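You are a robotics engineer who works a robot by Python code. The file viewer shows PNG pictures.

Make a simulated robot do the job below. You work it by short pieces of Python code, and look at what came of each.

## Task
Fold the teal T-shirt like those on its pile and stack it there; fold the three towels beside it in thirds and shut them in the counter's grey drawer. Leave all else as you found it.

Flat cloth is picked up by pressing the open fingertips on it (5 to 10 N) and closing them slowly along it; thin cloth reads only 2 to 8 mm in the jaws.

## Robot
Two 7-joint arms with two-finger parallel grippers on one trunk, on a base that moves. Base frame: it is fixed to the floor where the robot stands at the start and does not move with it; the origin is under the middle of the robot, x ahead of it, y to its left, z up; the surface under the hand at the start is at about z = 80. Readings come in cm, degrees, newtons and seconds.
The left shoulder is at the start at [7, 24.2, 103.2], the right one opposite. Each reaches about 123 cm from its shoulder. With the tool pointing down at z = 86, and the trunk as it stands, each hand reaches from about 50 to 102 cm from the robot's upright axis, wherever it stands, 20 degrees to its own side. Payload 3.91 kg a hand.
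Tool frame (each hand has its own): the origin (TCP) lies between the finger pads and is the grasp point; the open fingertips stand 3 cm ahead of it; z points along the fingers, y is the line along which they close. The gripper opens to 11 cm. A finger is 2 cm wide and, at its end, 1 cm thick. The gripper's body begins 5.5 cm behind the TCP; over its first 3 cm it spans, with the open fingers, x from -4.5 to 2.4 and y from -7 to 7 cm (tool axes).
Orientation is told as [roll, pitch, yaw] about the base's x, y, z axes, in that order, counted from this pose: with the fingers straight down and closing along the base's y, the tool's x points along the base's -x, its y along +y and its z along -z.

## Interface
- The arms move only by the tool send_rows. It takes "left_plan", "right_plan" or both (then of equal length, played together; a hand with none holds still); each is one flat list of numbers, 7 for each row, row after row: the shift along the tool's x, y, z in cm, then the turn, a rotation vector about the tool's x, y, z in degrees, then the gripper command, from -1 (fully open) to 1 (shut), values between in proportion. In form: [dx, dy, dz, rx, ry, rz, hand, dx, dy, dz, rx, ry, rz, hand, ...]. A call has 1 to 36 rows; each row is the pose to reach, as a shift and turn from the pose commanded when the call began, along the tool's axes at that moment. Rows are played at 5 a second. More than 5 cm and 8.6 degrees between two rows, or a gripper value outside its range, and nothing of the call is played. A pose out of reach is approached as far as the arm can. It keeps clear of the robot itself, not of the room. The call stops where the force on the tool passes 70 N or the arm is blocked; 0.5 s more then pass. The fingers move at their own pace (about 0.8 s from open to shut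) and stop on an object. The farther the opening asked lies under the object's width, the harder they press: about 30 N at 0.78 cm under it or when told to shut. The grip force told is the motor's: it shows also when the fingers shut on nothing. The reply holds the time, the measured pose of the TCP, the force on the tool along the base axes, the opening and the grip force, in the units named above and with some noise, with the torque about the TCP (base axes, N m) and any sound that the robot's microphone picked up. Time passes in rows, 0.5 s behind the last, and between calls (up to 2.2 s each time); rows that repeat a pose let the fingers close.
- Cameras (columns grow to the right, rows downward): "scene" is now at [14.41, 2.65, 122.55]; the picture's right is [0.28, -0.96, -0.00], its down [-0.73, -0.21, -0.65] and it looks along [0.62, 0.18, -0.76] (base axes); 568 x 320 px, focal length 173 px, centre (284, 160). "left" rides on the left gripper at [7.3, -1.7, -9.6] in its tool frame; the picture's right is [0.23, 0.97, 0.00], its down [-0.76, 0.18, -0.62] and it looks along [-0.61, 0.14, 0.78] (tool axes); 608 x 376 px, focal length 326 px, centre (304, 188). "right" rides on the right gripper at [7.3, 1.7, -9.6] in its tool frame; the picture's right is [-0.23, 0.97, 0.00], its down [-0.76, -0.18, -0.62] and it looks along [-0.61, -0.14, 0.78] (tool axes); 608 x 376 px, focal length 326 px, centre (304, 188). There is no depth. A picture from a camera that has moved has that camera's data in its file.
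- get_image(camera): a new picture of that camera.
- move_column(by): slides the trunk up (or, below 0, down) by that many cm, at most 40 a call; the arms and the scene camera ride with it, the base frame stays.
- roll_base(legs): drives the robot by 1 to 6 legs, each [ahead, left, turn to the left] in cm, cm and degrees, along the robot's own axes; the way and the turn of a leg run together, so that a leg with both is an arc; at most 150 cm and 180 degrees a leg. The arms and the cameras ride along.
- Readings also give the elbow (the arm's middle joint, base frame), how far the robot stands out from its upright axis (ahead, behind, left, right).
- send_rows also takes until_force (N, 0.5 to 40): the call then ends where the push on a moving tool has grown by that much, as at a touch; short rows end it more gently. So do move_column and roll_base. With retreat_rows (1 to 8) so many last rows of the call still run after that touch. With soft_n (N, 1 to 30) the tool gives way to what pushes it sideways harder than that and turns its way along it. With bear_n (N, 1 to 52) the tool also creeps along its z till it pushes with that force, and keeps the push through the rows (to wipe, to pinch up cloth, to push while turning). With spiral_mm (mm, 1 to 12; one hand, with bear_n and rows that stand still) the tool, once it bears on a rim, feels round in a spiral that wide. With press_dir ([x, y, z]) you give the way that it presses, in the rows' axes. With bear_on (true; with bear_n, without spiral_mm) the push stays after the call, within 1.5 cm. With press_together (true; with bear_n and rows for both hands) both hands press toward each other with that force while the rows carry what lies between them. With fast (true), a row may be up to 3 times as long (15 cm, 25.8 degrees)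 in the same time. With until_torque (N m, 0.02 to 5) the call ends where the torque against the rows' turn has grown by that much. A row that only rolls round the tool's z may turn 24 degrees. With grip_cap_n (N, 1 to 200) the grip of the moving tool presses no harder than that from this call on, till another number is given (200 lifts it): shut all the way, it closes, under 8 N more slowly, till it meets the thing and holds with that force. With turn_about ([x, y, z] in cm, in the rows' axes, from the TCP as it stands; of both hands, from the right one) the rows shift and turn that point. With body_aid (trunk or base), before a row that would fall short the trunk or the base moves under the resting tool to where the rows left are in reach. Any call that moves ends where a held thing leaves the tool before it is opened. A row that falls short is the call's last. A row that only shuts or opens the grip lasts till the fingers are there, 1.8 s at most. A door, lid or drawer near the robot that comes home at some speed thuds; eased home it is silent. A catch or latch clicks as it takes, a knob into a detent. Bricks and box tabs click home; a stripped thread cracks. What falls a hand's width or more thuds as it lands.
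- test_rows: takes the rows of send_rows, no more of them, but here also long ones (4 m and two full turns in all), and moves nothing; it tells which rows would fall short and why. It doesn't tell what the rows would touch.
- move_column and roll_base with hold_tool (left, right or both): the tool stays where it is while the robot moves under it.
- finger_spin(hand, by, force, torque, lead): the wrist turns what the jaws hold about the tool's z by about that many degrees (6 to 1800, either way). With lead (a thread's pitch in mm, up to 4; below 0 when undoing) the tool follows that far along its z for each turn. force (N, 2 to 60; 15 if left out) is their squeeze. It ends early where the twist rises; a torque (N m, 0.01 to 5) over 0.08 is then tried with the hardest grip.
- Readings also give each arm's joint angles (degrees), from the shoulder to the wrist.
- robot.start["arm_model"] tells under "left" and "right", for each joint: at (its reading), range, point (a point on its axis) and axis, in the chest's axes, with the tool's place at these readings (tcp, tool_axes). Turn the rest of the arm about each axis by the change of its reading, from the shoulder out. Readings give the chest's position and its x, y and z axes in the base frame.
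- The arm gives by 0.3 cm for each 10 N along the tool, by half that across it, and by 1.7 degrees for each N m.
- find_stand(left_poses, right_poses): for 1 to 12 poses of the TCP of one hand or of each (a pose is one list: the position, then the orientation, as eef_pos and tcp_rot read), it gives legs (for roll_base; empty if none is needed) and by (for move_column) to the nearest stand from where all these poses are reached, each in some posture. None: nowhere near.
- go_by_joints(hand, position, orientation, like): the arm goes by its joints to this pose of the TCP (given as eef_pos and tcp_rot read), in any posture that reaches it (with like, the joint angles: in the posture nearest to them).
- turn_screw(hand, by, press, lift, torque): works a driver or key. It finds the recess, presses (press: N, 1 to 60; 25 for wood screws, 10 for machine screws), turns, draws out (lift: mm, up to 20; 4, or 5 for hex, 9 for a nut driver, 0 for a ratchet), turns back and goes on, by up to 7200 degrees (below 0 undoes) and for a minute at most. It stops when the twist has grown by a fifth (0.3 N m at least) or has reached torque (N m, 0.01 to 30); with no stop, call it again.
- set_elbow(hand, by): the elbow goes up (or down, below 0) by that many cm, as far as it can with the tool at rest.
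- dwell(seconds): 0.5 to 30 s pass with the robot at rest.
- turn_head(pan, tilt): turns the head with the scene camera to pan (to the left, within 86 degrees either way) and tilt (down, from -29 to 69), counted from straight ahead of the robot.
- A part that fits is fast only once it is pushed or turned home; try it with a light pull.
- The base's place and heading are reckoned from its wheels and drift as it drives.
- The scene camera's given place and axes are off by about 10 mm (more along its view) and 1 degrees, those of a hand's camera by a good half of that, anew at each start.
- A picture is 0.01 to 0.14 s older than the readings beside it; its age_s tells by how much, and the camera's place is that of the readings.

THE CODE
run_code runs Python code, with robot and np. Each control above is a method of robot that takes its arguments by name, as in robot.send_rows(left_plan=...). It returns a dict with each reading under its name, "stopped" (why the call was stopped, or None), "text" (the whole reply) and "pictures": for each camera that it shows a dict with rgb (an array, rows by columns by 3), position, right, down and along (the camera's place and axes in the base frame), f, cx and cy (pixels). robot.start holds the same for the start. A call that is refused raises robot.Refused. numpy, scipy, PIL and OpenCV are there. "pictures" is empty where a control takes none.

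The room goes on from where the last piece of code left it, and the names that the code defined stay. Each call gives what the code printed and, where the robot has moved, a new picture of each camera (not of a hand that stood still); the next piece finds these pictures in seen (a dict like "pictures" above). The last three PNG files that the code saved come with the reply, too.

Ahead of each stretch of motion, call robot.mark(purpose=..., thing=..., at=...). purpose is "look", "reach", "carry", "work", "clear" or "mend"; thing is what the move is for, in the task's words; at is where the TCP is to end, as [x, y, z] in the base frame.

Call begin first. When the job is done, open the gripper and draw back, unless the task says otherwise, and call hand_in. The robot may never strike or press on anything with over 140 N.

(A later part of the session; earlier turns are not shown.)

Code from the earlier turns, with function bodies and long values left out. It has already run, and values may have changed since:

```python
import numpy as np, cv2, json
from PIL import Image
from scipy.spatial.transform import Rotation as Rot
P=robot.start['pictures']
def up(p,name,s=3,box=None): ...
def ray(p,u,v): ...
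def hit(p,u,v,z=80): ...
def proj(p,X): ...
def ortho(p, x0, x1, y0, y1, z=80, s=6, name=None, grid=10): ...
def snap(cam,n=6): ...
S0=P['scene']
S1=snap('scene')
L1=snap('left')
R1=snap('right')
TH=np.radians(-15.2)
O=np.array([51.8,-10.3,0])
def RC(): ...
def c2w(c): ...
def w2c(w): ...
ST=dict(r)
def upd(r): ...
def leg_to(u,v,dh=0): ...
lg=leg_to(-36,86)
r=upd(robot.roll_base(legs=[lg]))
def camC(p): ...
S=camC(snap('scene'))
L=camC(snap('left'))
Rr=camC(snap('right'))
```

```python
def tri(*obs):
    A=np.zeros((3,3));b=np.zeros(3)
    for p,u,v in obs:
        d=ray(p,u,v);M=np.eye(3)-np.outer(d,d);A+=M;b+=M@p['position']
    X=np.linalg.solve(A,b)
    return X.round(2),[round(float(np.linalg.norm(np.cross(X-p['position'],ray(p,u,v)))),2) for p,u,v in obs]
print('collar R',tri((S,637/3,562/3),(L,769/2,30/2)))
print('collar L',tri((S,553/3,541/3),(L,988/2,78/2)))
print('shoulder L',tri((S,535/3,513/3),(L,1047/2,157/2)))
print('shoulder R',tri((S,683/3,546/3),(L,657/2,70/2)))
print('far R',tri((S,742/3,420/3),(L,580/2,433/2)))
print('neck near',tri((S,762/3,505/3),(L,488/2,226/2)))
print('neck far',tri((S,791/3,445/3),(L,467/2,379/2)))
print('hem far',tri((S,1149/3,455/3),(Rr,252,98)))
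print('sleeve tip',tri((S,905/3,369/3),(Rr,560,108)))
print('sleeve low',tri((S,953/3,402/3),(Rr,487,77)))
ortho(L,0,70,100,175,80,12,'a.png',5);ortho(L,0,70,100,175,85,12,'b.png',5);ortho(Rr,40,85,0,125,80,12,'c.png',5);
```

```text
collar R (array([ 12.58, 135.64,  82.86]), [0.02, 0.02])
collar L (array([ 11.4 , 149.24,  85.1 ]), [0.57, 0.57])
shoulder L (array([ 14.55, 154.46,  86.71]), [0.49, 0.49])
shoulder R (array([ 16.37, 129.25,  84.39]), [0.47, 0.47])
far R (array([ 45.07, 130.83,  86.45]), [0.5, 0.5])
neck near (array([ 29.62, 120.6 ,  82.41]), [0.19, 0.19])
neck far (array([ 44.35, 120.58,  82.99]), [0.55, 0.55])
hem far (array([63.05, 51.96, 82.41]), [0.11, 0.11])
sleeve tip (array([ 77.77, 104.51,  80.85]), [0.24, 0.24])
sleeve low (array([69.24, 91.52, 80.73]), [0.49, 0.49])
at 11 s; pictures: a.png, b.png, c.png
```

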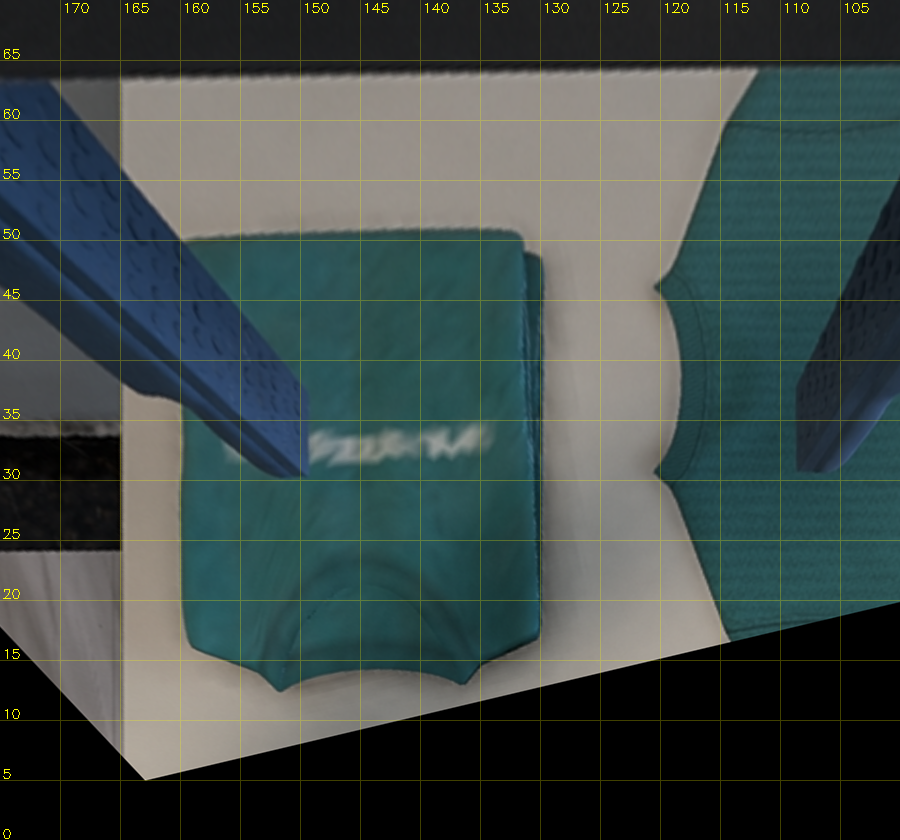

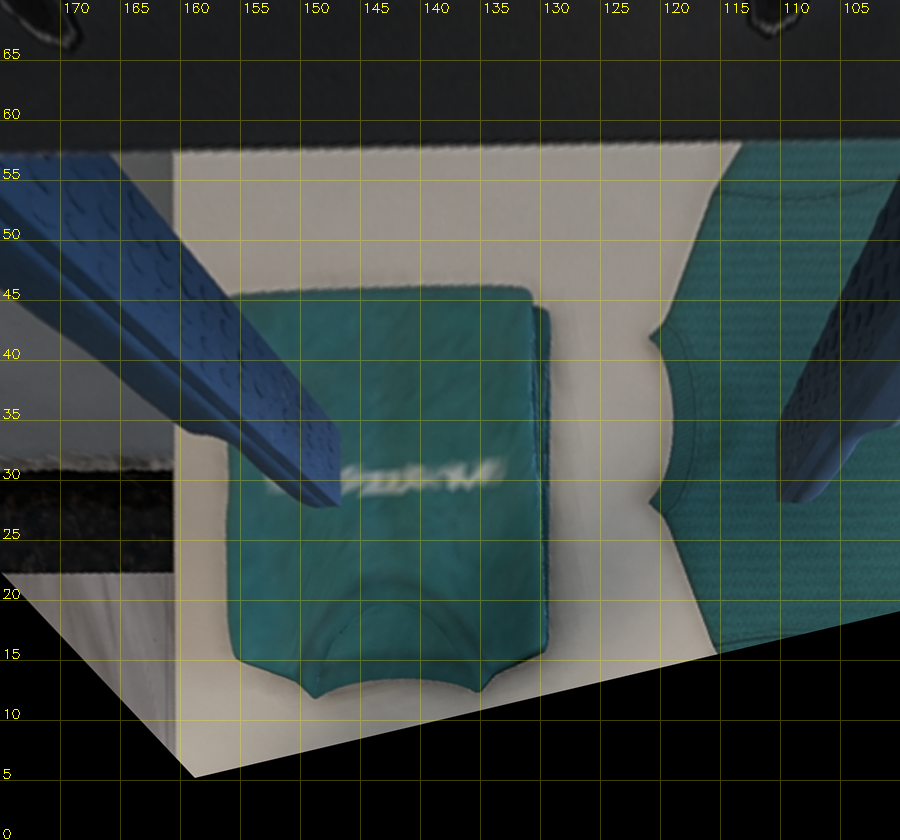

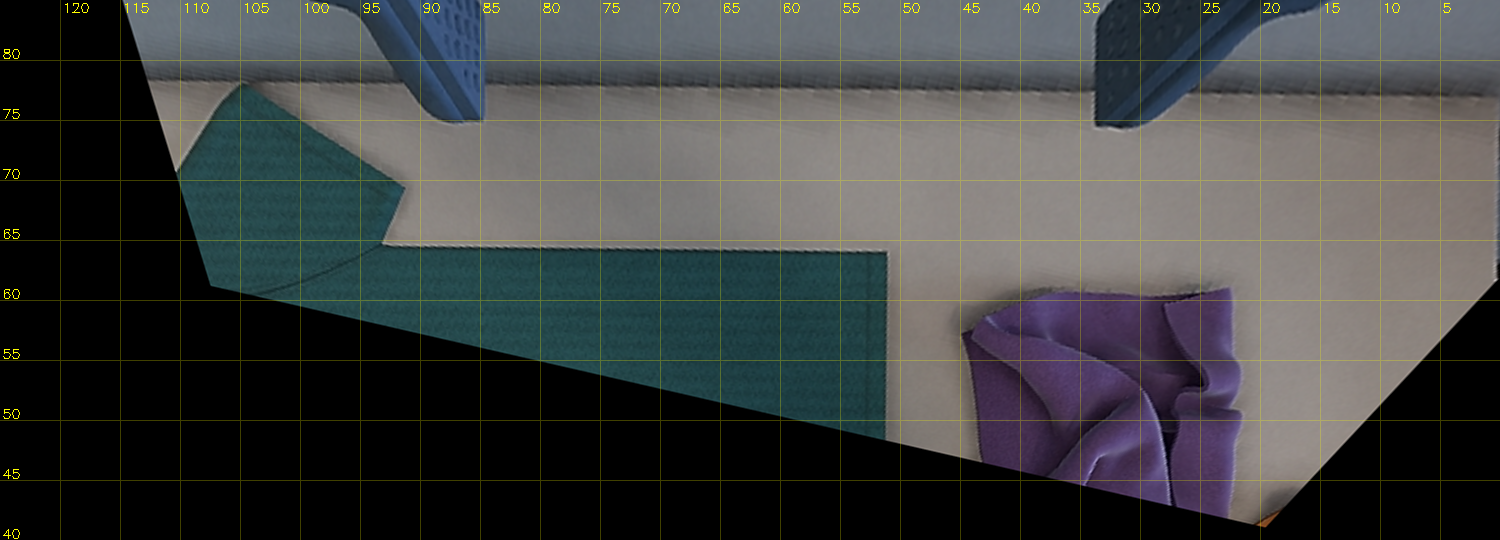

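```python
R0=np.diag([-1.,1,-1])
def rpy2R(rpy): return Rot.from_euler('xyz',rpy,degrees=True).as_matrix()@R0
def R2rpy(R): return Rot.from_matrix(R@R0).as_euler('xyz',degrees=True)
def poseC(h): return w2c(ST[h+'_eef_pos']), RC().T@rpy2R(ST[h+'_tcp_rot'])
def drawpts(p,pts,s=4,box=None):
    im=cv2.resize(p['rgb'],None,fx=s,fy=s,interpolation=cv2.INTER_CUBIC)
    uv,_=proj(p,pts)
    for a in uv: cv2.circle(im,(int(a[0]*s),int(a[1]*s)),2,(255,0,0),-1)
    if box: im=im[box[1]*s:box[3]*s,box[0]*s:box[2]*s]
    return im,uv
def tips(h,w=None):
    p,R=poseC(h); w=ST[h+'_gripper_width'] if w is None else w
    return np.array([p+R@np.array([x,sy*(w/2+d),3]) for sy in(-1,1) for x in(-1,1) for d in (0,1)])
im1,uv=drawpts(L,tips('left'),4,(100,70,480,220)); print(uv.round(1))
im2,uv=drawpts(Rr,tips('right'),4,(130,80,510,230)); print(uv.round(1))
Image.fromarray(np.vstack([im1,im2])).save('a.png')
im1,uv=drawpts(S,tips('left'),10,(170,100,240,160)); print(uv.round(1))
im2,uv=drawpts(S,tips('right'),10,(365,50,435,110)); print(uv.round(1))
Image.fromarray(np.hstack([im1,im2])).save('b.png')
def rel(h,pos,R,g,base=None):
    p0,Rm=base if base is not None else poseC(h)
    return list(Rm.T@(np.asarray(pos,float)-p0))+list(np.degrees(Rot.from_matrix(Rm.T@R).as_rotvec()))+[g]
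def test(h,poses):
    rows=sum([rel(h,p,rpy2R(o),-1) for p,o in poses],[])
    return robot.test_rows(**{h+'_plan':[float(x) for x in rows]})['text']
print(poseC('left')[0],poseC('right')[0])
print(test('left',[([4,103,83],[0,0,0]),([26,103,105],[0,0,0]),([48,103,84],[0,0,0]),([72,102,83],[0,0,0])]))
print(test('right',[([16,54,83],[0,0,0]),([26,54,95],[0,0,0]),([38,54,84],[0,0,0]),([62,54,83],[0,0,0])]))
```

```text
[[177.  136.3]
 [153.2 131.6]
 [176.5  93.4]
 [150.5  87.8]
 [410.5 181.8]
 [429.5 185.5]
 [429.6 147.2]
 [449.9 151.5]]
[[196.8 182.2]
 [178.  185.9]
 [177.9 148. ]
 [157.7 152.3]
 [428.6 137.2]
 [452.2 132.6]
 [428.8  94.7]
 [454.6  89.2]]
[[226.  145.5]
 [228.5 146. ]
 [223.2 149.4]
 [225.8 150. ]
 [199.1 139.5]
 [196.7 139. ]
 [195.8 143.2]
 [193.4 142.6]]
[[413.5  97.5]
 [416.4  97.9]
 [414.5 100.2]
 [417.5 100.6]
 [382.8  93.5]
 [380.1  93.1]
 [383.1  96. ]
 [380.4  95.7]]
[ 14.16214149 126.10474634 116.97      ] [ 50.35111204  63.88649009 125.61      ]
left hand would fall short: row 4 (row 4: the arm is stretched; short by 3.0 cm and 0.0 degrees; the last pose is in reach with the trunk moved by -10.0 cm; with body_aid the robot looks for a place from which the rows are in reach)
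every row is in reach
at 11 s; pictures: scene, a.png, b.png
```

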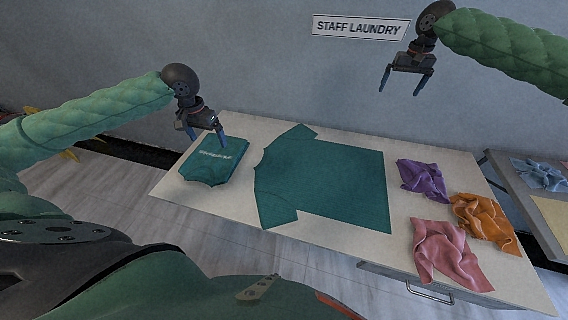

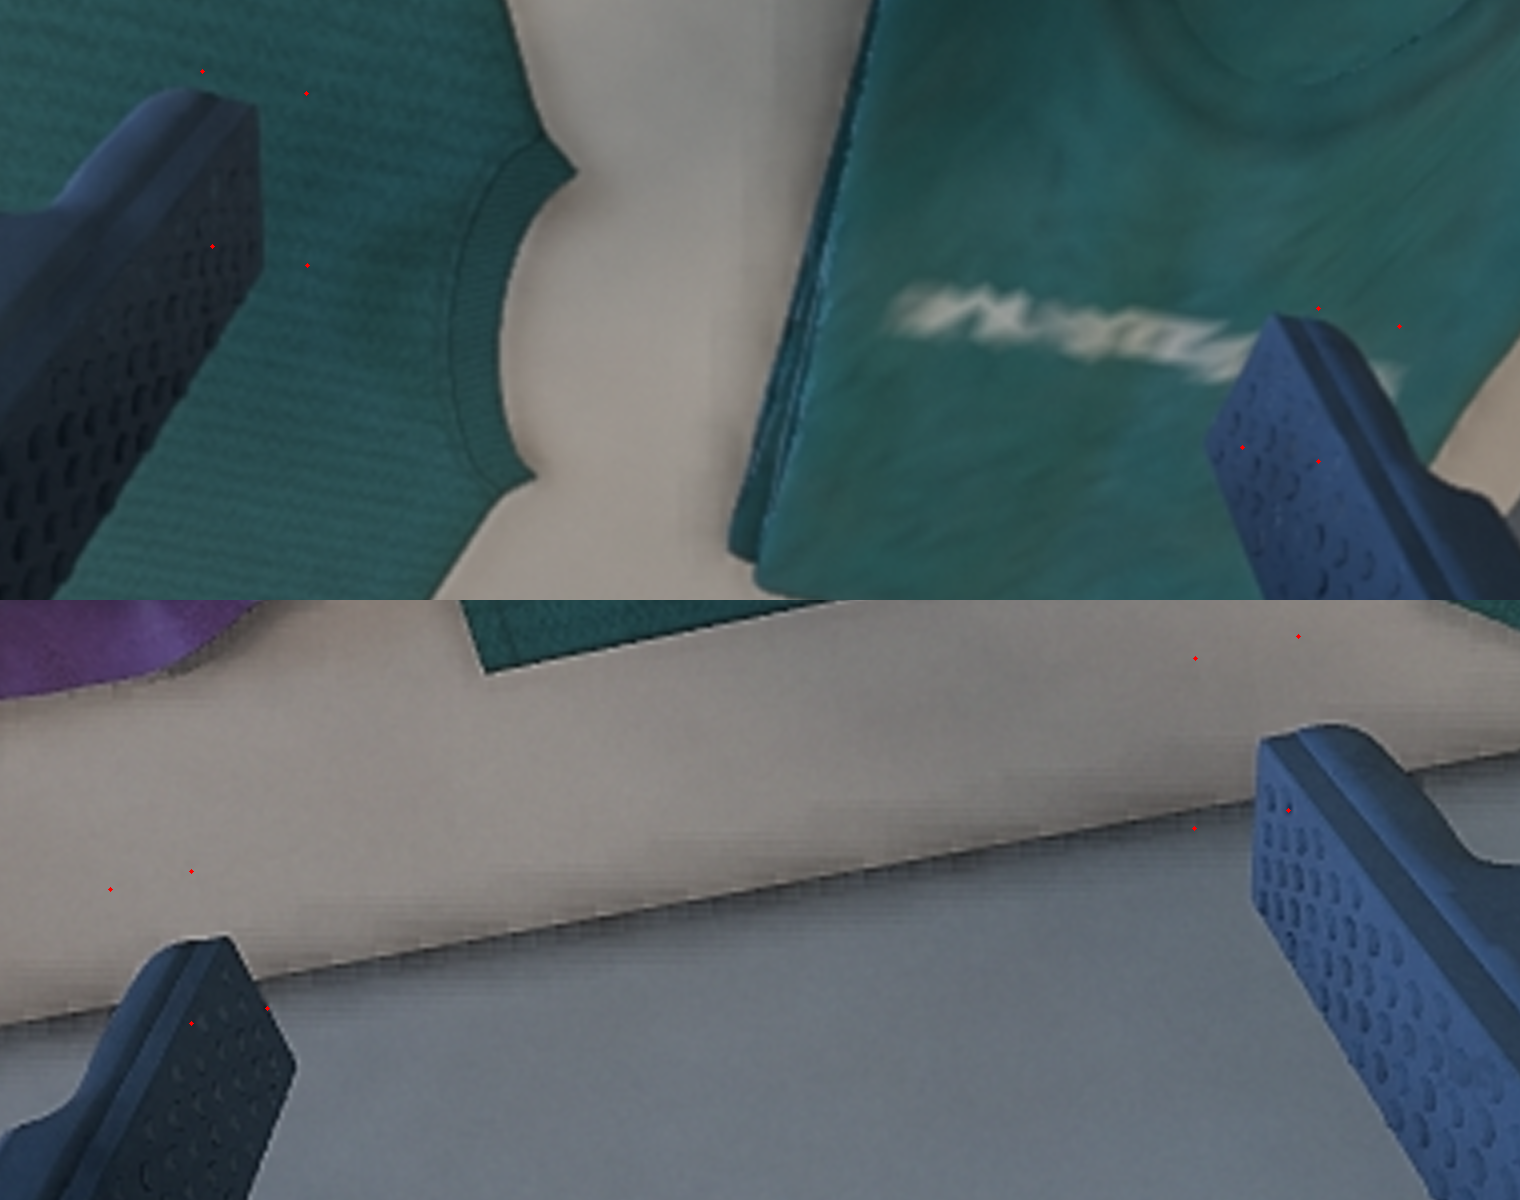

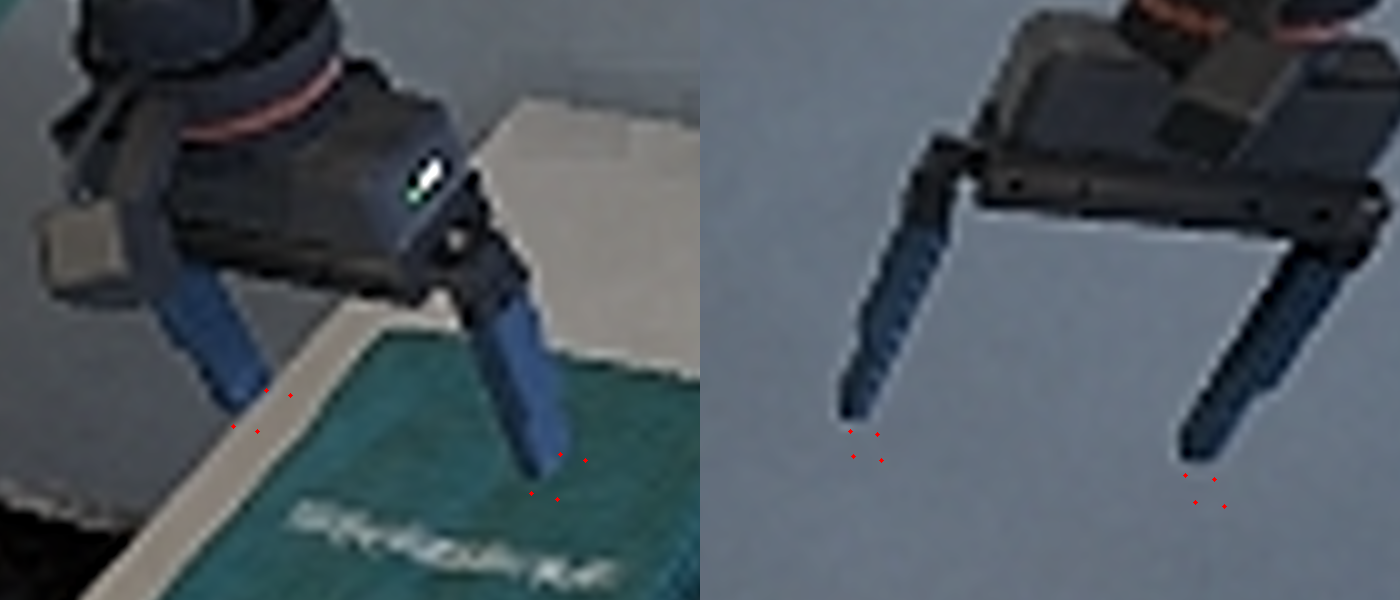

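```python
from scipy.optimize import least_squares
def corner(p,u,v,w=4):
    g=cv2.cvtColor(p['rgb'],cv2.COLOR_RGB2GRAY).astype(np.float32)
    c=np.array([[[u-.5,v-.5]]],np.float32)
    cv2.cornerSubPix(g,c,(w,w),(-1,-1),(3,30,.01)); c=c[0,0]+.5
    return (float(c[0]),float(c[1])) if np.hypot(c[0]-u,c[1]-v)<2 else (u,v)
def adj(p,x):
    A=np.stack([p['right'],p['down'],p['along']],1)
    q=dict(p); q['position']=p['position']+A@x[:3]
    B=A@Rot.from_rotvec(np.radians(x[3:6])).as_matrix()
    q['right'],q['down'],q['along']=B.T
    return q
S0c,S1c,L1c,R1c,R0c=[camC(q) for q in (S0,S1,L1,R1,P['right'])]
CI={'scene':0,'left':1,'right':2}
pl,Rl=poseC('left');pr,Rr_=poseC('right')
TIP=[('left',L,pl,Rl,(1,-5.5),(164.5,95.75),1.5),('left',L,pl,Rl,(-1,-5.5),(165.75,137.5),1.5),('left',L,pl,Rl,(1,5.5),(419.25,148.5),1.5),('left',L,pl,Rl,(-1,5.5),(401.75,180.5),1.5),
('right',Rr,pr,Rr_,(1,-5.5),(187.5,164),1.5),('right',Rr,pr,Rr_,(-1,-5.5),(204,196.75),1.5),('right',Rr,pr,Rr_,(1,5.5),(445,115.25),1.5),('right',Rr,pr,Rr_,(-1,5.5),(443,154.5),1.5),
('scene',S,pl,Rl,(.9,-5.9),(223.9,147.6),.6),('scene',S,pl,Rl,(.9,5.9),(193.5,141.5),.6),('scene',S,pr,Rr_,(.9,5.9),(380.5,92),.6),('scene',S,pr,Rr_,(.9,-5.9),(414.7,96.2),.6)]
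PTS=[ # on-plane flag, observations
(1,[('scene',S,762/3,505/3),('left',L,488/2,226/2)]),
(1,[('scene',S,791/3,445/3),('left',L,467/2,379/2)]),
(1,[('scene',S,*corner(S,1149/3,455/3,3)),('right',Rr,*corner(Rr,251.5,98))]),
(1,[('scene',S,905/3,369/3),('right',Rr,560,108)]),
(1,[('scene',S,*corner(S,953/3,402/3,2)),('right',Rr,*corner(Rr,487,77))]),
(1,[('scene',S,*corner(S,942/3,417/3,2)),('right',Rr,*corner(Rr,502,46))]),
(1,[('scene',S,1414/3,457/3),('right',Rr,52,199)]),
(0,[('scene',S,637/3,562/3),('left',L,769/2,30/2)]),
(0,[('scene',S,553/3,541/3),('left',L,988/2,78/2)]),
(1,[('scene',S0c,*corner(S0c,757/3,299/3,3)),('scene',S1c,*corner(S1c,781/3,459/3,3)),('left',L1c,*corner(L1c,237,172))]),
(1,[('scene',S0c,*corner(S0c,908/3,184/3,3)),('scene',S1c,*corner(S1c,897/3,333/3,3)),('right',R1c,*corner(R1c,565,165))]),
(1,[('scene',S1c,1116/3,371/3),('right',R1c,309,204)]),
(1,[('scene',S0c,1090/3,392/3),('scene',S1c,1021/3,547/3)]),
(1,[('scene',S0c,1068/3,503/3),('scene',S1c,1000/3,638/3)]),
(1,[('scene',S0c,920/3,417/3),('scene',S1c,902/3,570/3),('left',L1c,22,14)]),
]
def bundle(TIP,PTS,zt=None):
    X0=[hit(o[0][1],o[0][2],o[0][3],80 if f else 85) for f,o in PTS]
    def res(x):
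        c=x[:18].reshape(3,6); z=x[18]; tz=x[19]; X=x[20:].reshape(-1,3)
        e=list(c[0]/[.7,.7,1.2,.7,.7,.7])+list(c[1]/[.4,.4,.6,.45,.45,.45])+list(c[2]/[.4,.4,.6,.45,.45,.45])+[(z-80)/1.5 if zt is None else (z-zt)/.05,(tz-3)/.15]
        for cam,p,t,R,(a,b),uv,sg in TIP:
            e+=list((proj(adj(p,c[CI[cam]]),t+R@[a,b,tz])[0]-uv)/sg)
        for (f,o),Xi in zip(PTS,X):
            if f: e.append((Xi[2]-z)/.15)
            for cam,p,u,v in o: e+=list((proj(adj(p,c[CI[cam]]),Xi)[0]-(u,v))/(.5 if cam=='scene' else 1.))
        return np.array(e)
    s=least_squares(res,np.r_[np.zeros(18),80,3,np.ravel(X0)],loss='soft_l1')
    print('rms',np.sqrt(np.mean(s.fun**2)),'z',s.x[18],'tip',s.x[19]); print(s.x[:18].reshape(3,6).round(2))
    return s
s=bundle(TIP,PTS); CAL={k:s.x[:18].reshape(3,6)[i] for k,i in CI.items()}
print(s.x[20:].reshape(-1,3).round(1)); print(s.fun.round(1))
def cam(name,n=4): return adj(camC(snap(name,n)),CAL[name])
ZT=s.x[18]
ortho(adj(S,CAL['scene']),-10,90,-10,180,ZT,8,'a.png');
ortho(adj(L,CAL['left']),0,70,100,175,ZT,12,'b.png',5);ortho(adj(Rr,CAL['right']),40,85,0,125,ZT,12,'c.png',5);
```

```text
rms 0.6180374402976769 z 79.96152425962502 tip 2.939880585259679
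[[ 0.34  0.21 -0.17 -0.58 -0.04  0.72]
 [ 0.21 -0.14 -0.01 -0.47  0.82  0.27]
 [-0.57 -0.7   0.21  0.15  0.25 -0.54]]
[[ 30.7 121.4  79.9]
 [ 46.4 121.4  79.9]
 [ 63.3  50.9  79.9]
 [ 76.5 104.   80. ]
 [ 68.   90.6  80. ]
 [ 63.4  92.5  79.9]
 [ 76.2   0.5  80. ]
 [ 13.  137.4  79.8]
 [ 12.  151.5  82.3]
 [ 13.1  51.3  80. ]
 [ 63.   50.8  80. ]
 [ 75.8   0.   79.9]
 [ 17.7   2.9  80. ]
 [ -0.4   0.2  79.9]
 [  2.7  18.6  80.2]]
[ 0.5  0.3 -0.1 -0.8 -0.1  1.   0.5 -0.3 -0.  -1.   1.8  0.6 -1.4 -1.7
  0.4  0.3  0.6 -1.2 -0.  -0.4  0.  -0.7  0.1  0.2  0.3 -0.4 -0.3  1.2
 -0.3 -0.3  0.8  0.4 -0.3 -1.  -0.3  0.7 -0.7  0.2  0.9 -0.   0.3 -0.1
 -0.5 -0.3 -0.3 -1.  -1.2 -0.4 -0.3 -0.2 -0.9 -0.1 -0.4  0.1 -0.1 -0.2
 -0.9 -0.2 -0.2  0.2 -1.   0.3 -0.3  0.1  0.   0.1  0.5  0.1  0.2 -0.1
  0.2 -0.6  0.  -0.2  0.  -0.3  0.3 -0.1  0.3 -1.   0.3 -0.4  0.2  1.3
  0.   0.4 -0.  -0.1 -0.4 -0.1  0.7 -0.4  0.  -0.3 -0.1  0.2  1.   0.7
 -0.7  0.5  0.  -0.1  0.7 -0.3  0.4 -0.2  0.  -0.3 -0.   0.4  0.1 -0.3
  0.5 -1.2 -0.9  1.8  1.6  0.8  1.  -0.   0.7  0.5  0.4]
at 11 s; pictures: a.png, b.png, c.png
```

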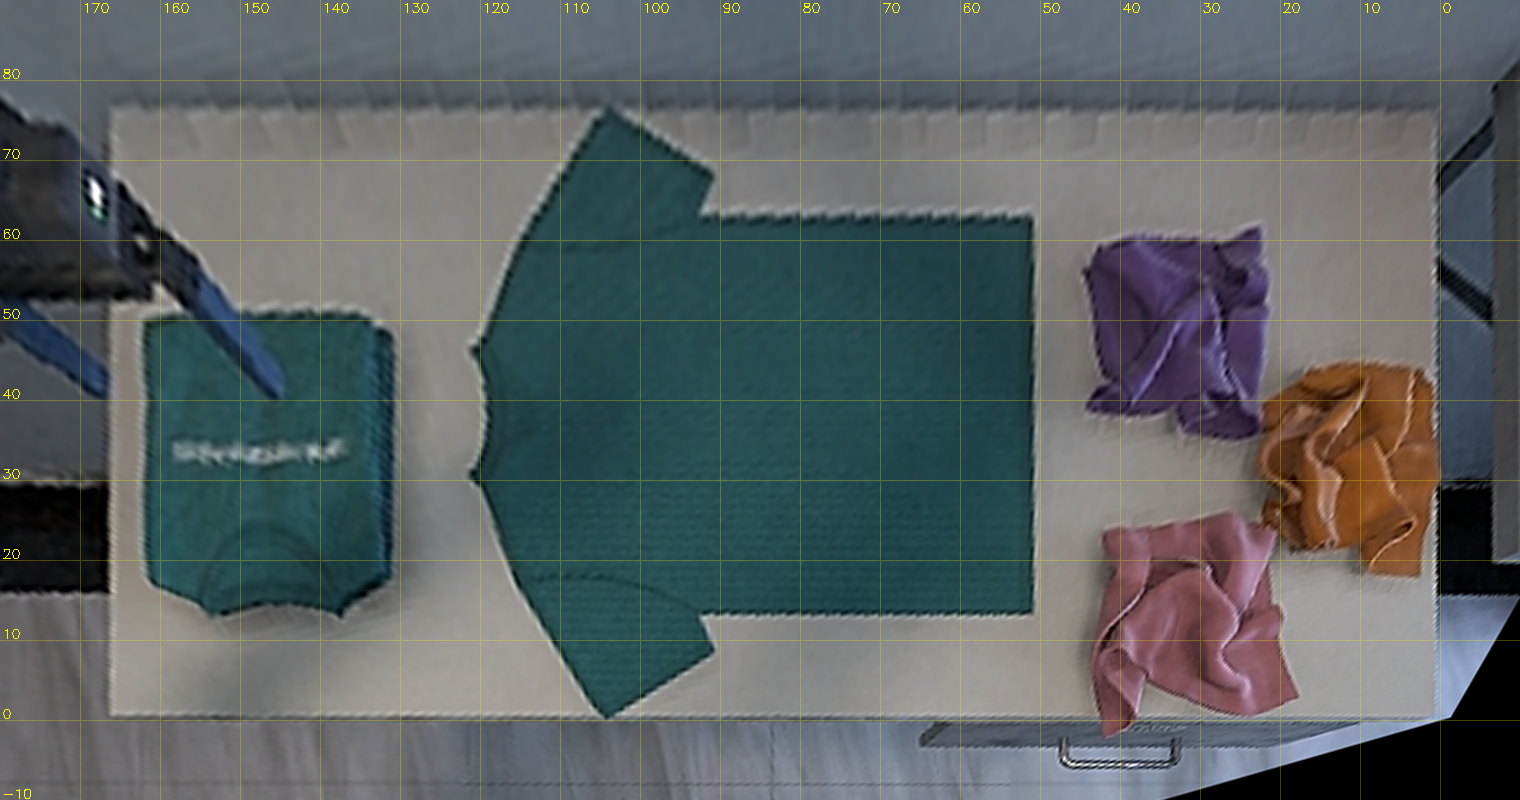

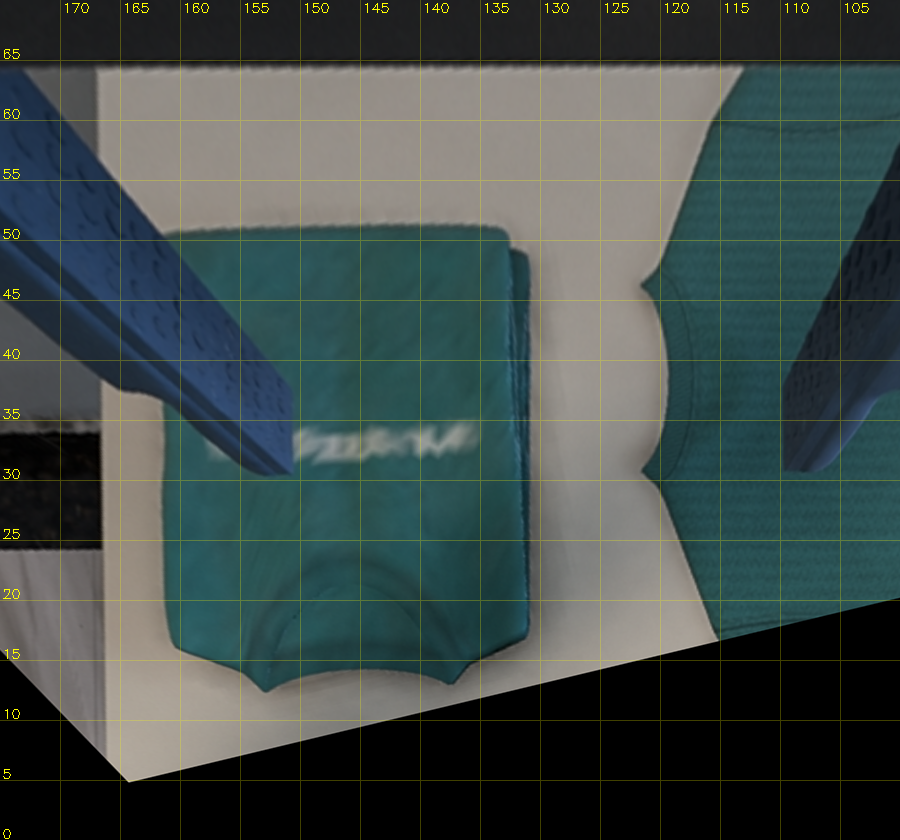

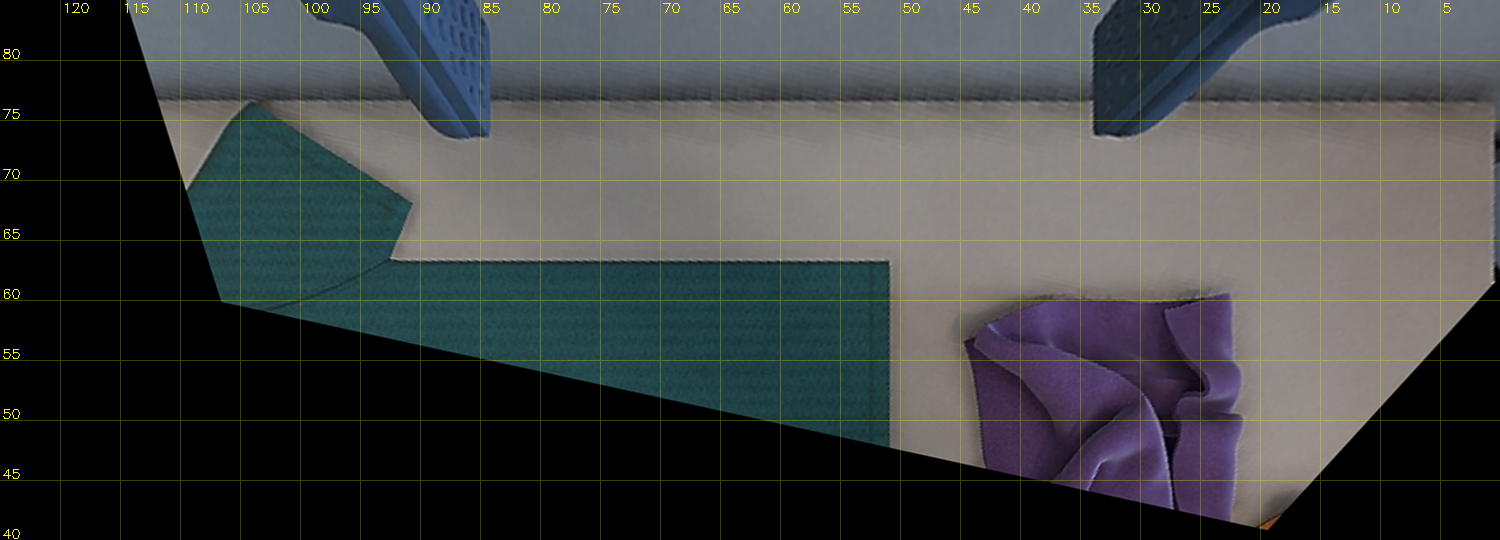

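```python
from scipy.spatial.transform import Slerp, RotationSpline
from scipy.interpolate import PchipInterpolator, CubicSpline
TZ=2.94
G={'left':11.,'right':11.}
def gcmd(w): return float(np.clip(1-2*w/11,-1,1))
def ori(yaw=0,pitch=0,roll=0): return rpy2R([roll,pitch,yaw])
def rotv(axis,deg): return Rot.from_rotvec(np.radians(deg)*np.asarray(axis,float)/np.linalg.norm(axis)).as_matrix()
def tipC(h):
    p,R=poseC(h); return p+TZ*R[:,2],R
def dense(h,wps,n=300,ts=None):
    # wps: (tip position, R, opening); starts from the present pose
    p,R=tipC(h); W=[(p,R,G[h])]+[(np.asarray(a,float),b,c) for a,b,c in wps]
    if ts is None:
        d=[max(np.linalg.norm(W[i+1][0]-W[i][0])/5,np.degrees(Rot.from_matrix(W[i][1].T@W[i+1][1]).magnitude())/8.6,.05) for i in range(len(W)-1)]
        t=np.r_[0,np.cumsum(d)]
    else: t=np.r_[0,ts]
    t=t/t[-1]; s=np.linspace(0,1,n)
    Pp=PchipInterpolator(t,np.array([w[0] for w in W]))(s)
    Rs=Slerp(t,Rot.from_matrix(np.array([w[1] for w in W])))(s).as_matrix()
    g=np.interp(s,t,[w[2] for w in W])
    return Pp,Rs,g
def build(paths,vmax=4.6,wmax=8.0,ease=2.0,minrows=1):
    n=len(next(iter(paths.values()))[0]); c=np.zeros(n-1)
    for h,(Pp,Rs,g) in paths.items():
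        T=Pp-TZ*Rs[:,:,2]
        a=np.degrees(Rot.from_matrix(np.einsum('nji,njk->nik',Rs[:-1],Rs[1:])).magnitude())
        c=np.maximum(c,np.maximum(np.linalg.norm(np.diff(T,axis=0),axis=1)/vmax,a/wmax))
    c=np.r_[0,np.cumsum(c+1e-5)]
    N=max(int(np.ceil(c[-1]+ease)),minrows)
    while True:
        k=np.arange(N)+.5; v=np.minimum(1,np.minimum(k,N-k)/max(ease,1e-3)*.8+.2) if ease else np.ones(N)
        if c[-1]/v.sum()<=1.0: break
        N+=1
    q=np.interp(np.cumsum(v)/v.sum()*c[-1],c,np.arange(n))
    out={}
    for h,(Pp,Rs,g) in paths.items():
        Ri=Slerp(np.arange(n),Rot.from_matrix(Rs))(np.clip(q,0,n-1)).as_matrix()
        Pi=np.stack([np.interp(q,np.arange(n),Pp[:,j]) for j in range(3)],1)
        out[h]=[(Pi[i],Ri[i],float(np.interp(q[i],np.arange(n),g))) for i in range(N)]
    return out
def flat(h,rows):
    return [float(x) for p,R,w in rows for x in rel(h,p-TZ*R[:,2],R,gcmd(w))]
def brief(r):
    s='t=%.1f stopped=%s'%(r['clock'],r['stopped'])
    for h in('left','right'):
        p,R=tipC(h); s+='\n %s tip %s rpy %s F %s w %.2f gf %.0f q %s'%(h,p.round(2),R2rpy(R).round(0),(RC().T@np.array(ST[h+'_ft_force'])).round(1),ST[h+'_gripper_width'],ST[h+'_grasp_force'],np.round(ST[h+'_joint angles']).astype(int))
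    known=('clock','left_','right_','trunk','robot x','stands','chest','head')
    ex=[l for l in r['text'].split('\n') if not l.startswith(known)]
    print(s+('\n '+' | '.join(ex) if ex else ''))
def play(rows,show=True,**kw):
    N=len(next(iter(rows.values())))
    for i in range(0,N,36):
        r=upd(robot.send_rows(**{h+'_plan':flat(h,rs[i:i+36]) for h,rs in rows.items()},**kw))
        for h,rs in rows.items(): G[h]=rs[i:i+36][-1][2]
        if show: brief(r)
        if r['stopped']: break
    return r
def check(rows):
    N=len(next(iter(rows.values()))); idx=np.unique(np.linspace(0,N-1,min(N,36)).round().astype(int))
    t=robot.test_rows(**{h+'_plan':flat(h,[rs[i] for i in idx]) for h,rs in rows.items()})['text']
    print(N,'rows:',t); return 'every row' in t
def plan(left=None,right=None,ts=None,**kw):
    return build({h:dense(h,w,ts=ts) for h,w in(('left',left),('right',right)) if w},**kw)
def mark(purpose,thing,tip): robot.mark(purpose=purpose,thing=thing,at=c2w(np.asarray(tip,float)+[0,0,TZ]).round(1).tolist())
# near side
cd=np.array([0.526,-0.85,0]); cn=np.array([0.85,0.526,0])
gl=np.array([0.3,104.2,80])+cd*4.9+cn*1.8; RL=ori(31.7)
gr=np.array([15.0,55.6,80]); RR=ori(0)
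print(gl,gr)
def arc(p,R,uf,rot,h_end=2.0,n=8,k=.93,sign=1,w=0,over=0):
    r=uf-p[0]; out=[]
    for i in range(1,n+1):
        a=np.pi*i/n
        out.append((np.array([uf-r*np.cos(a)*(1-(1-k)*np.sin(a))+over*i/n,p[1],80+abs(r)*k*np.sin(a)+h_end*(i/n)**2]),rotv([0,1,0],rot*min(1,i/(n-1)))@R,w))
    return out
Z=np.array([0,0,1.])
for rot in (40,55,70):
    check({'left':[(gl+8*Z,RL,5),(gl,RL,5)]+arc(gl,RL,24.6,rot),'right':[(gr+8*Z,RR,5),(gr,RR,5)]+arc(gr,RR,24.6,rot)})
```

```text
[  4.4074 100.9818  80.    ] [15.  55.6 80. ]
10 rows: every row is in reach
10 rows: every row is in reach
10 rows: left hand would fall short: row 9, 10 (row 9: joint 3, 6 at its end (1 is at the shoulder); short by 1.0 cm and 1.0 degrees; no clear posture reaches the last pose from here; it does with the base 10.0 cm ahead and 0.0 to the left and the trunk moved by -15.0; with body_aid the robot looks for a place from which the rows are in reach)
at 11 s; pictures: scene
```

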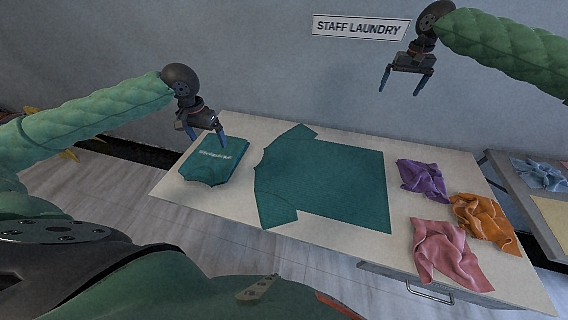

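```python
mark('reach','teal T-shirt',gl)
rows=plan(left=[(gl+[1,3,9],RL,5.5),(gl+1.3*Z,RL,5.5)],right=[(gr+[3,1,9],RR,5.5),(gr+1.3*Z,RR,5.5)],ts=[.8,1])
if check(rows): r=play(rows)
def handview(h,half=12,s=30,z=80,c=None):
    p=cam(h,2); t=tipC(h)[0] if c is None else c
    return ortho(p,t[0]-half,t[0]+half,t[1]-half,t[1]+half,z,s,None,2)
Image.fromarray(np.hstack([handview('left'),handview('right')])).save('a.png')
```

```text
15 rows: every row is in reach
t=15.0 stopped=None
 left tip [  4.32 100.89  81.46] rpy [ 0. -0. 32.] F [-0.2 -0.1  0.1] w 5.60 gf 0 q [ 14  46 -57 133  35 -98  99]
 right tip [14.88 55.48 81.37] rpy [ 0. -0.  0.] F [ 0.1 -0.1  0.2] w 5.60 gf 0 q [  60   64 -100  124   56  -68   68]
 left joints allow a turn about the tool's z of: [320.0, -130.0] | right joints allow a turn about the tool's z of: [110.0, -250.0]
at 15 s; pictures: scene, right, left, a.png
```

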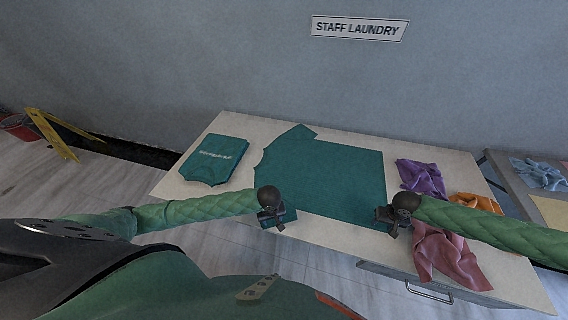

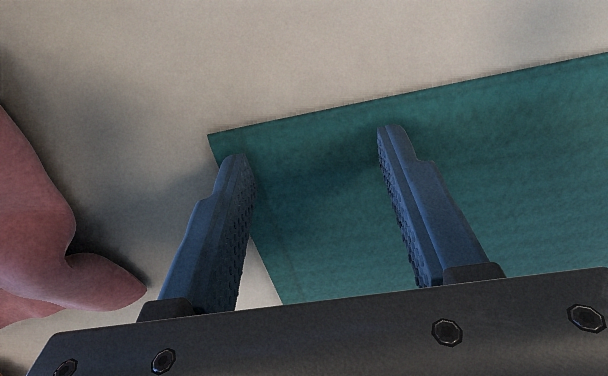

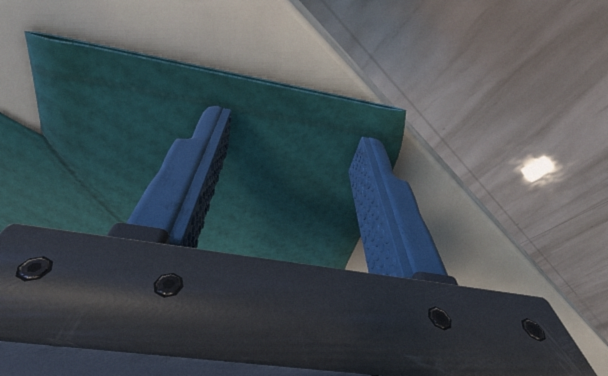

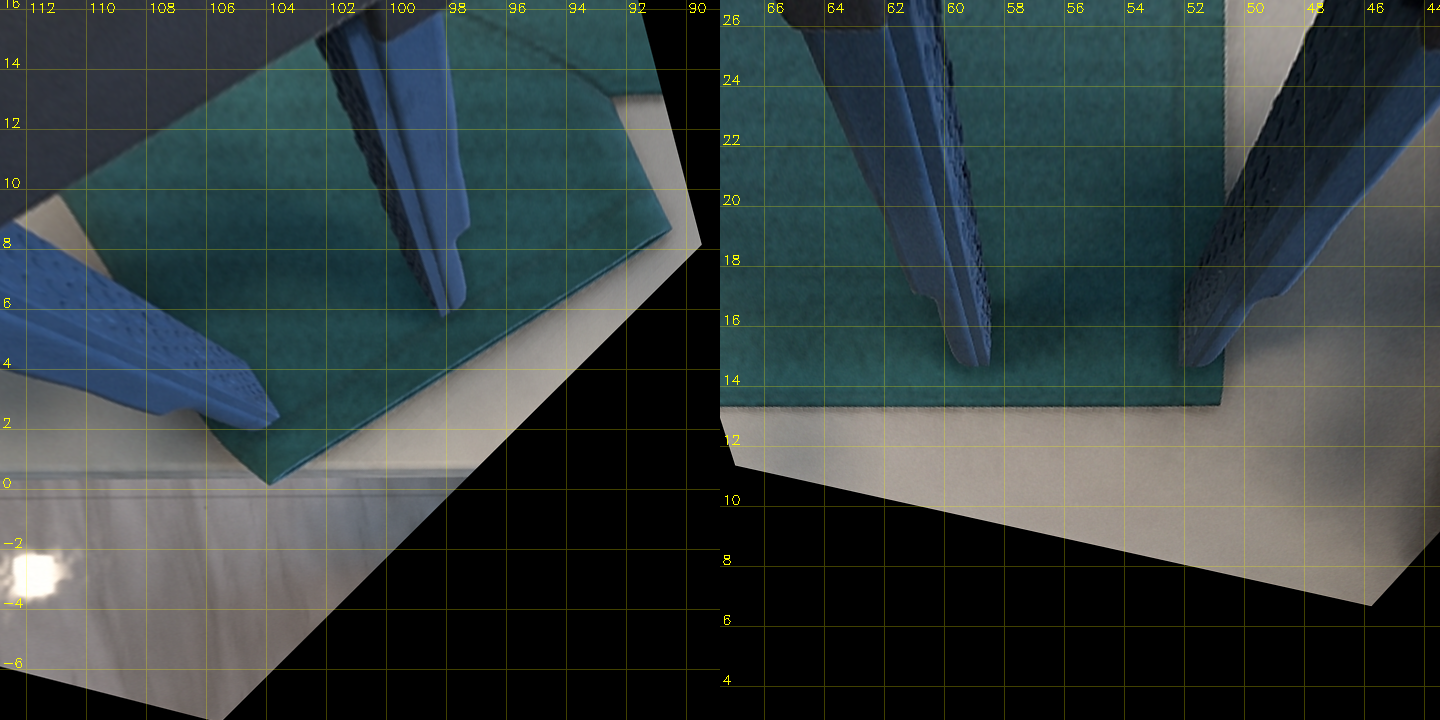

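```python
def still(h,n,w=None):
    p,R=tipC(h); return [(p,R,G[h] if w is None else w)]*n
def pinch(shift,force=7,n=9,pre=4,wend=0.,down=0.,post=2,**kw):
    # shift: per hand, fraction (-1..1) of half the opening by which the tool moves along its y while closing
    rows={}
    for h,sf in shift.items():
        p,R=tipC(h); w0=G[h]; p=p-Z*down
        rs=[(p,R,w0)]*pre
        for i in range(1,n+1):
            w=w0+(wend-w0)*i/n; rs.append((p+R[:,1]*sf*(w0-w)/2,R,w))
        rows[h]=rs+[rs[-1]]*post
    return play(rows,bear_n=force,**kw)
rows={}
for h in('left','right'):
    p,R=tipC(h); rows[h]=[(np.r_[p[:2],z],R,5.5) for z in (81.0,80.5,80.1)]
r=play(rows,until_force=3)
r=pinch({'left':-1,'right':1})
Image.fromarray(np.hstack([handview('left'),handview('right')])).save('a.png')
```

```text
t=16.4 stopped=stopped in row 3 (left hand): the force on the tool changed by as much as was asked; the commanded pose now lies on the row's line, as far along as the tool got
 left tip [  4.33 100.89  80.33] rpy [ 0. -0. 32.] F [0.5 0.2 1.5] w 5.32 gf 1 q [ 14  45 -58 132  34 -97  99]
 right tip [14.9  55.53 80.35] rpy [ 0. -0.  0.] F [-0.2  0.1  1.7] w 5.48 gf 0 q [  59   64 -100  123   55  -67   68]
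 left joints allow a turn about the tool's z of: [320.0, -130.0] | right joints allow a turn about the tool's z of: [110.0, -250.0] | stopped in row 3 (left hand): the force on the tool changed by as much as was asked; the commanded pose now lies on the row's line, as far along as the tool got
t=19.7 stopped=None
 left tip [ 5.72 98.59 80.27] rpy [ 0.  0. 32.] F [-0.8  1.4  7.5] w 0.60 gf 4 q [ 15  42 -58 130  35 -99  99]
 right tip [14.96 58.21 80.29] rpy [-0. -0. -0.] F [ 0.5 -1.8  6.6] w 0.70 gf 5 q [  58   61 -100  124   54  -69   71]
 left joints allow a turn about the tool's z of: [320.0, -130.0] | right joints allow a turn about the tool's z of: [110.0, -260.0]
at 20 s; pictures: scene, right, left, a.png
```

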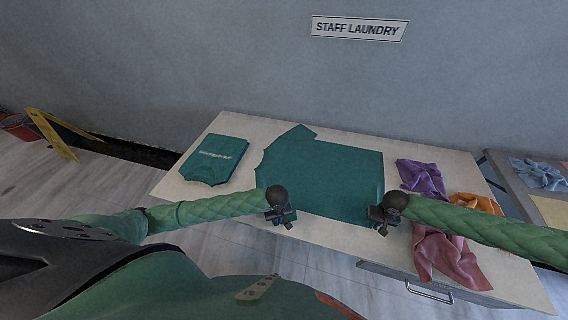

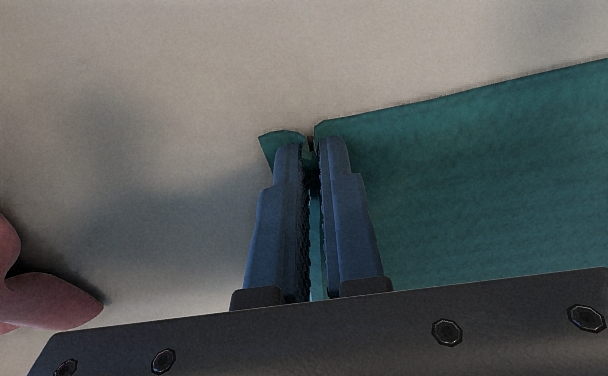

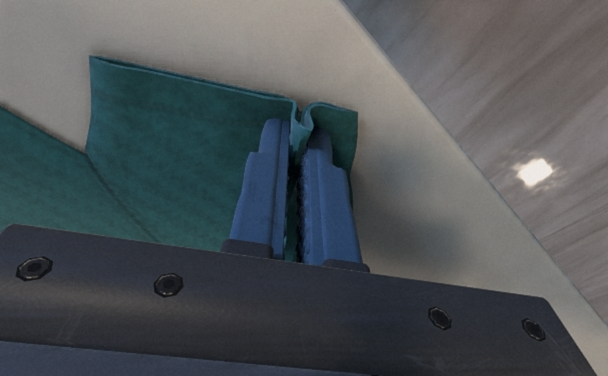

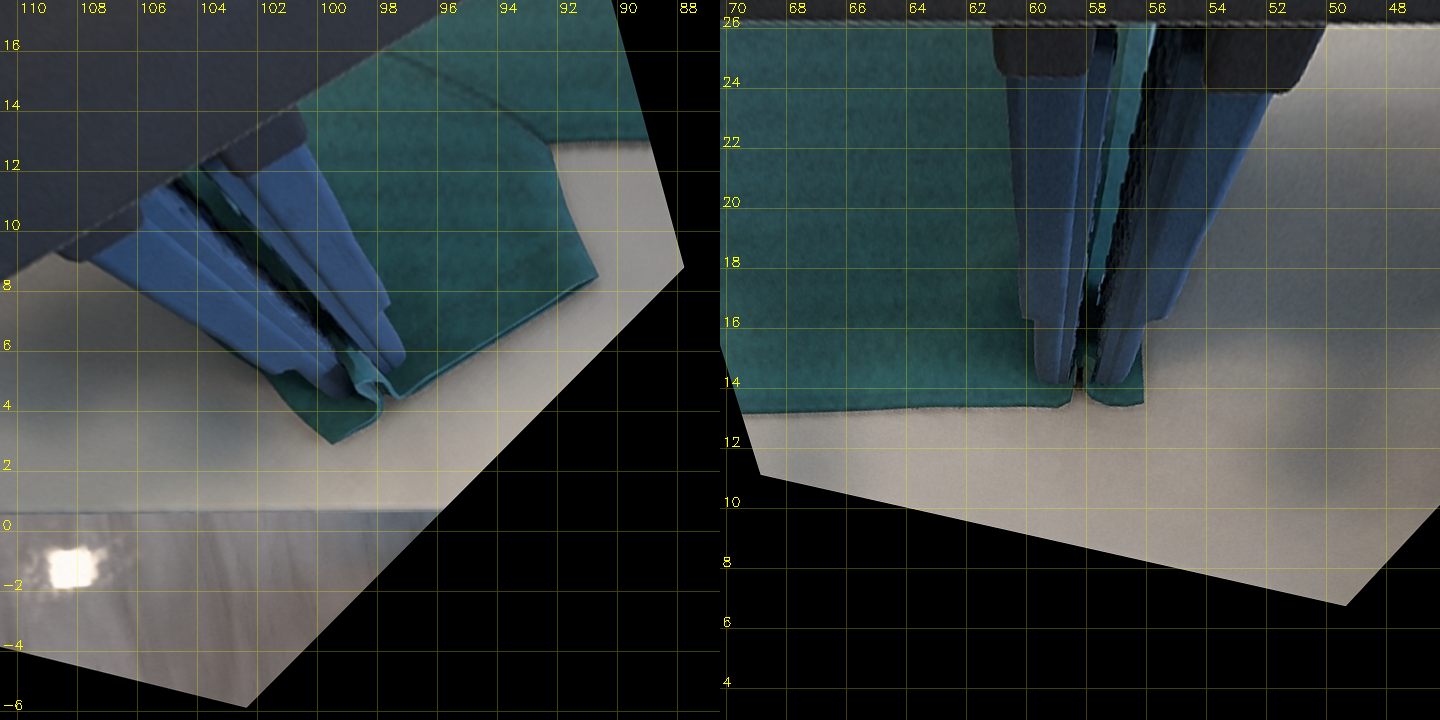

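```python
pl,Rl=tipC('left'); pr,Rr_=tipC('right')
AL=arc(pl,Rl,24.4,55,n=12,h_end=2.5); AR=arc(pr,Rr_,24.4,55,n=12,h_end=2.0)
mark('work','teal T-shirt',AL[-1][0])
rows=plan(left=AL[:8],right=AR[:8],ts=np.arange(1,9),vmax=3.5)
if check(rows): r=play(rows)
def look(u0=-5,u1=80,v0=35,v1=135,s=12,z=80.3,name='a.png',grid=5):
    global SC
    SC=cam('scene',6); return ortho(SC,u0,u1,v0,v1,z,s,name,grid)
SC=cam('scene'); up(SC,'a.png',6,(220,100,440,260))
```

```text
13 rows: every row is in reach
t=22.9 stopped=None
 left tip [33.1  98.46 96.07] rpy [24. 33. 39.] F [-0.4 -1.2 -1.6] w 0.60 gf 4 q [  70   34  -88   89  106 -104   89]
 right tip [28.71 58.23 88.29] rpy [ 0. 40.  0.] F [ 0.2  0.1 -0.2] w 0.36 gf 30 q [ 68  46 -94  92 103 -98  46]
 left joints allow a turn about the tool's z of: [260.0, -90.0] | right joints allow a turn about the tool's z of: [130.0, -210.0]
at 24 s; pictures: scene, right, left, a.png
```

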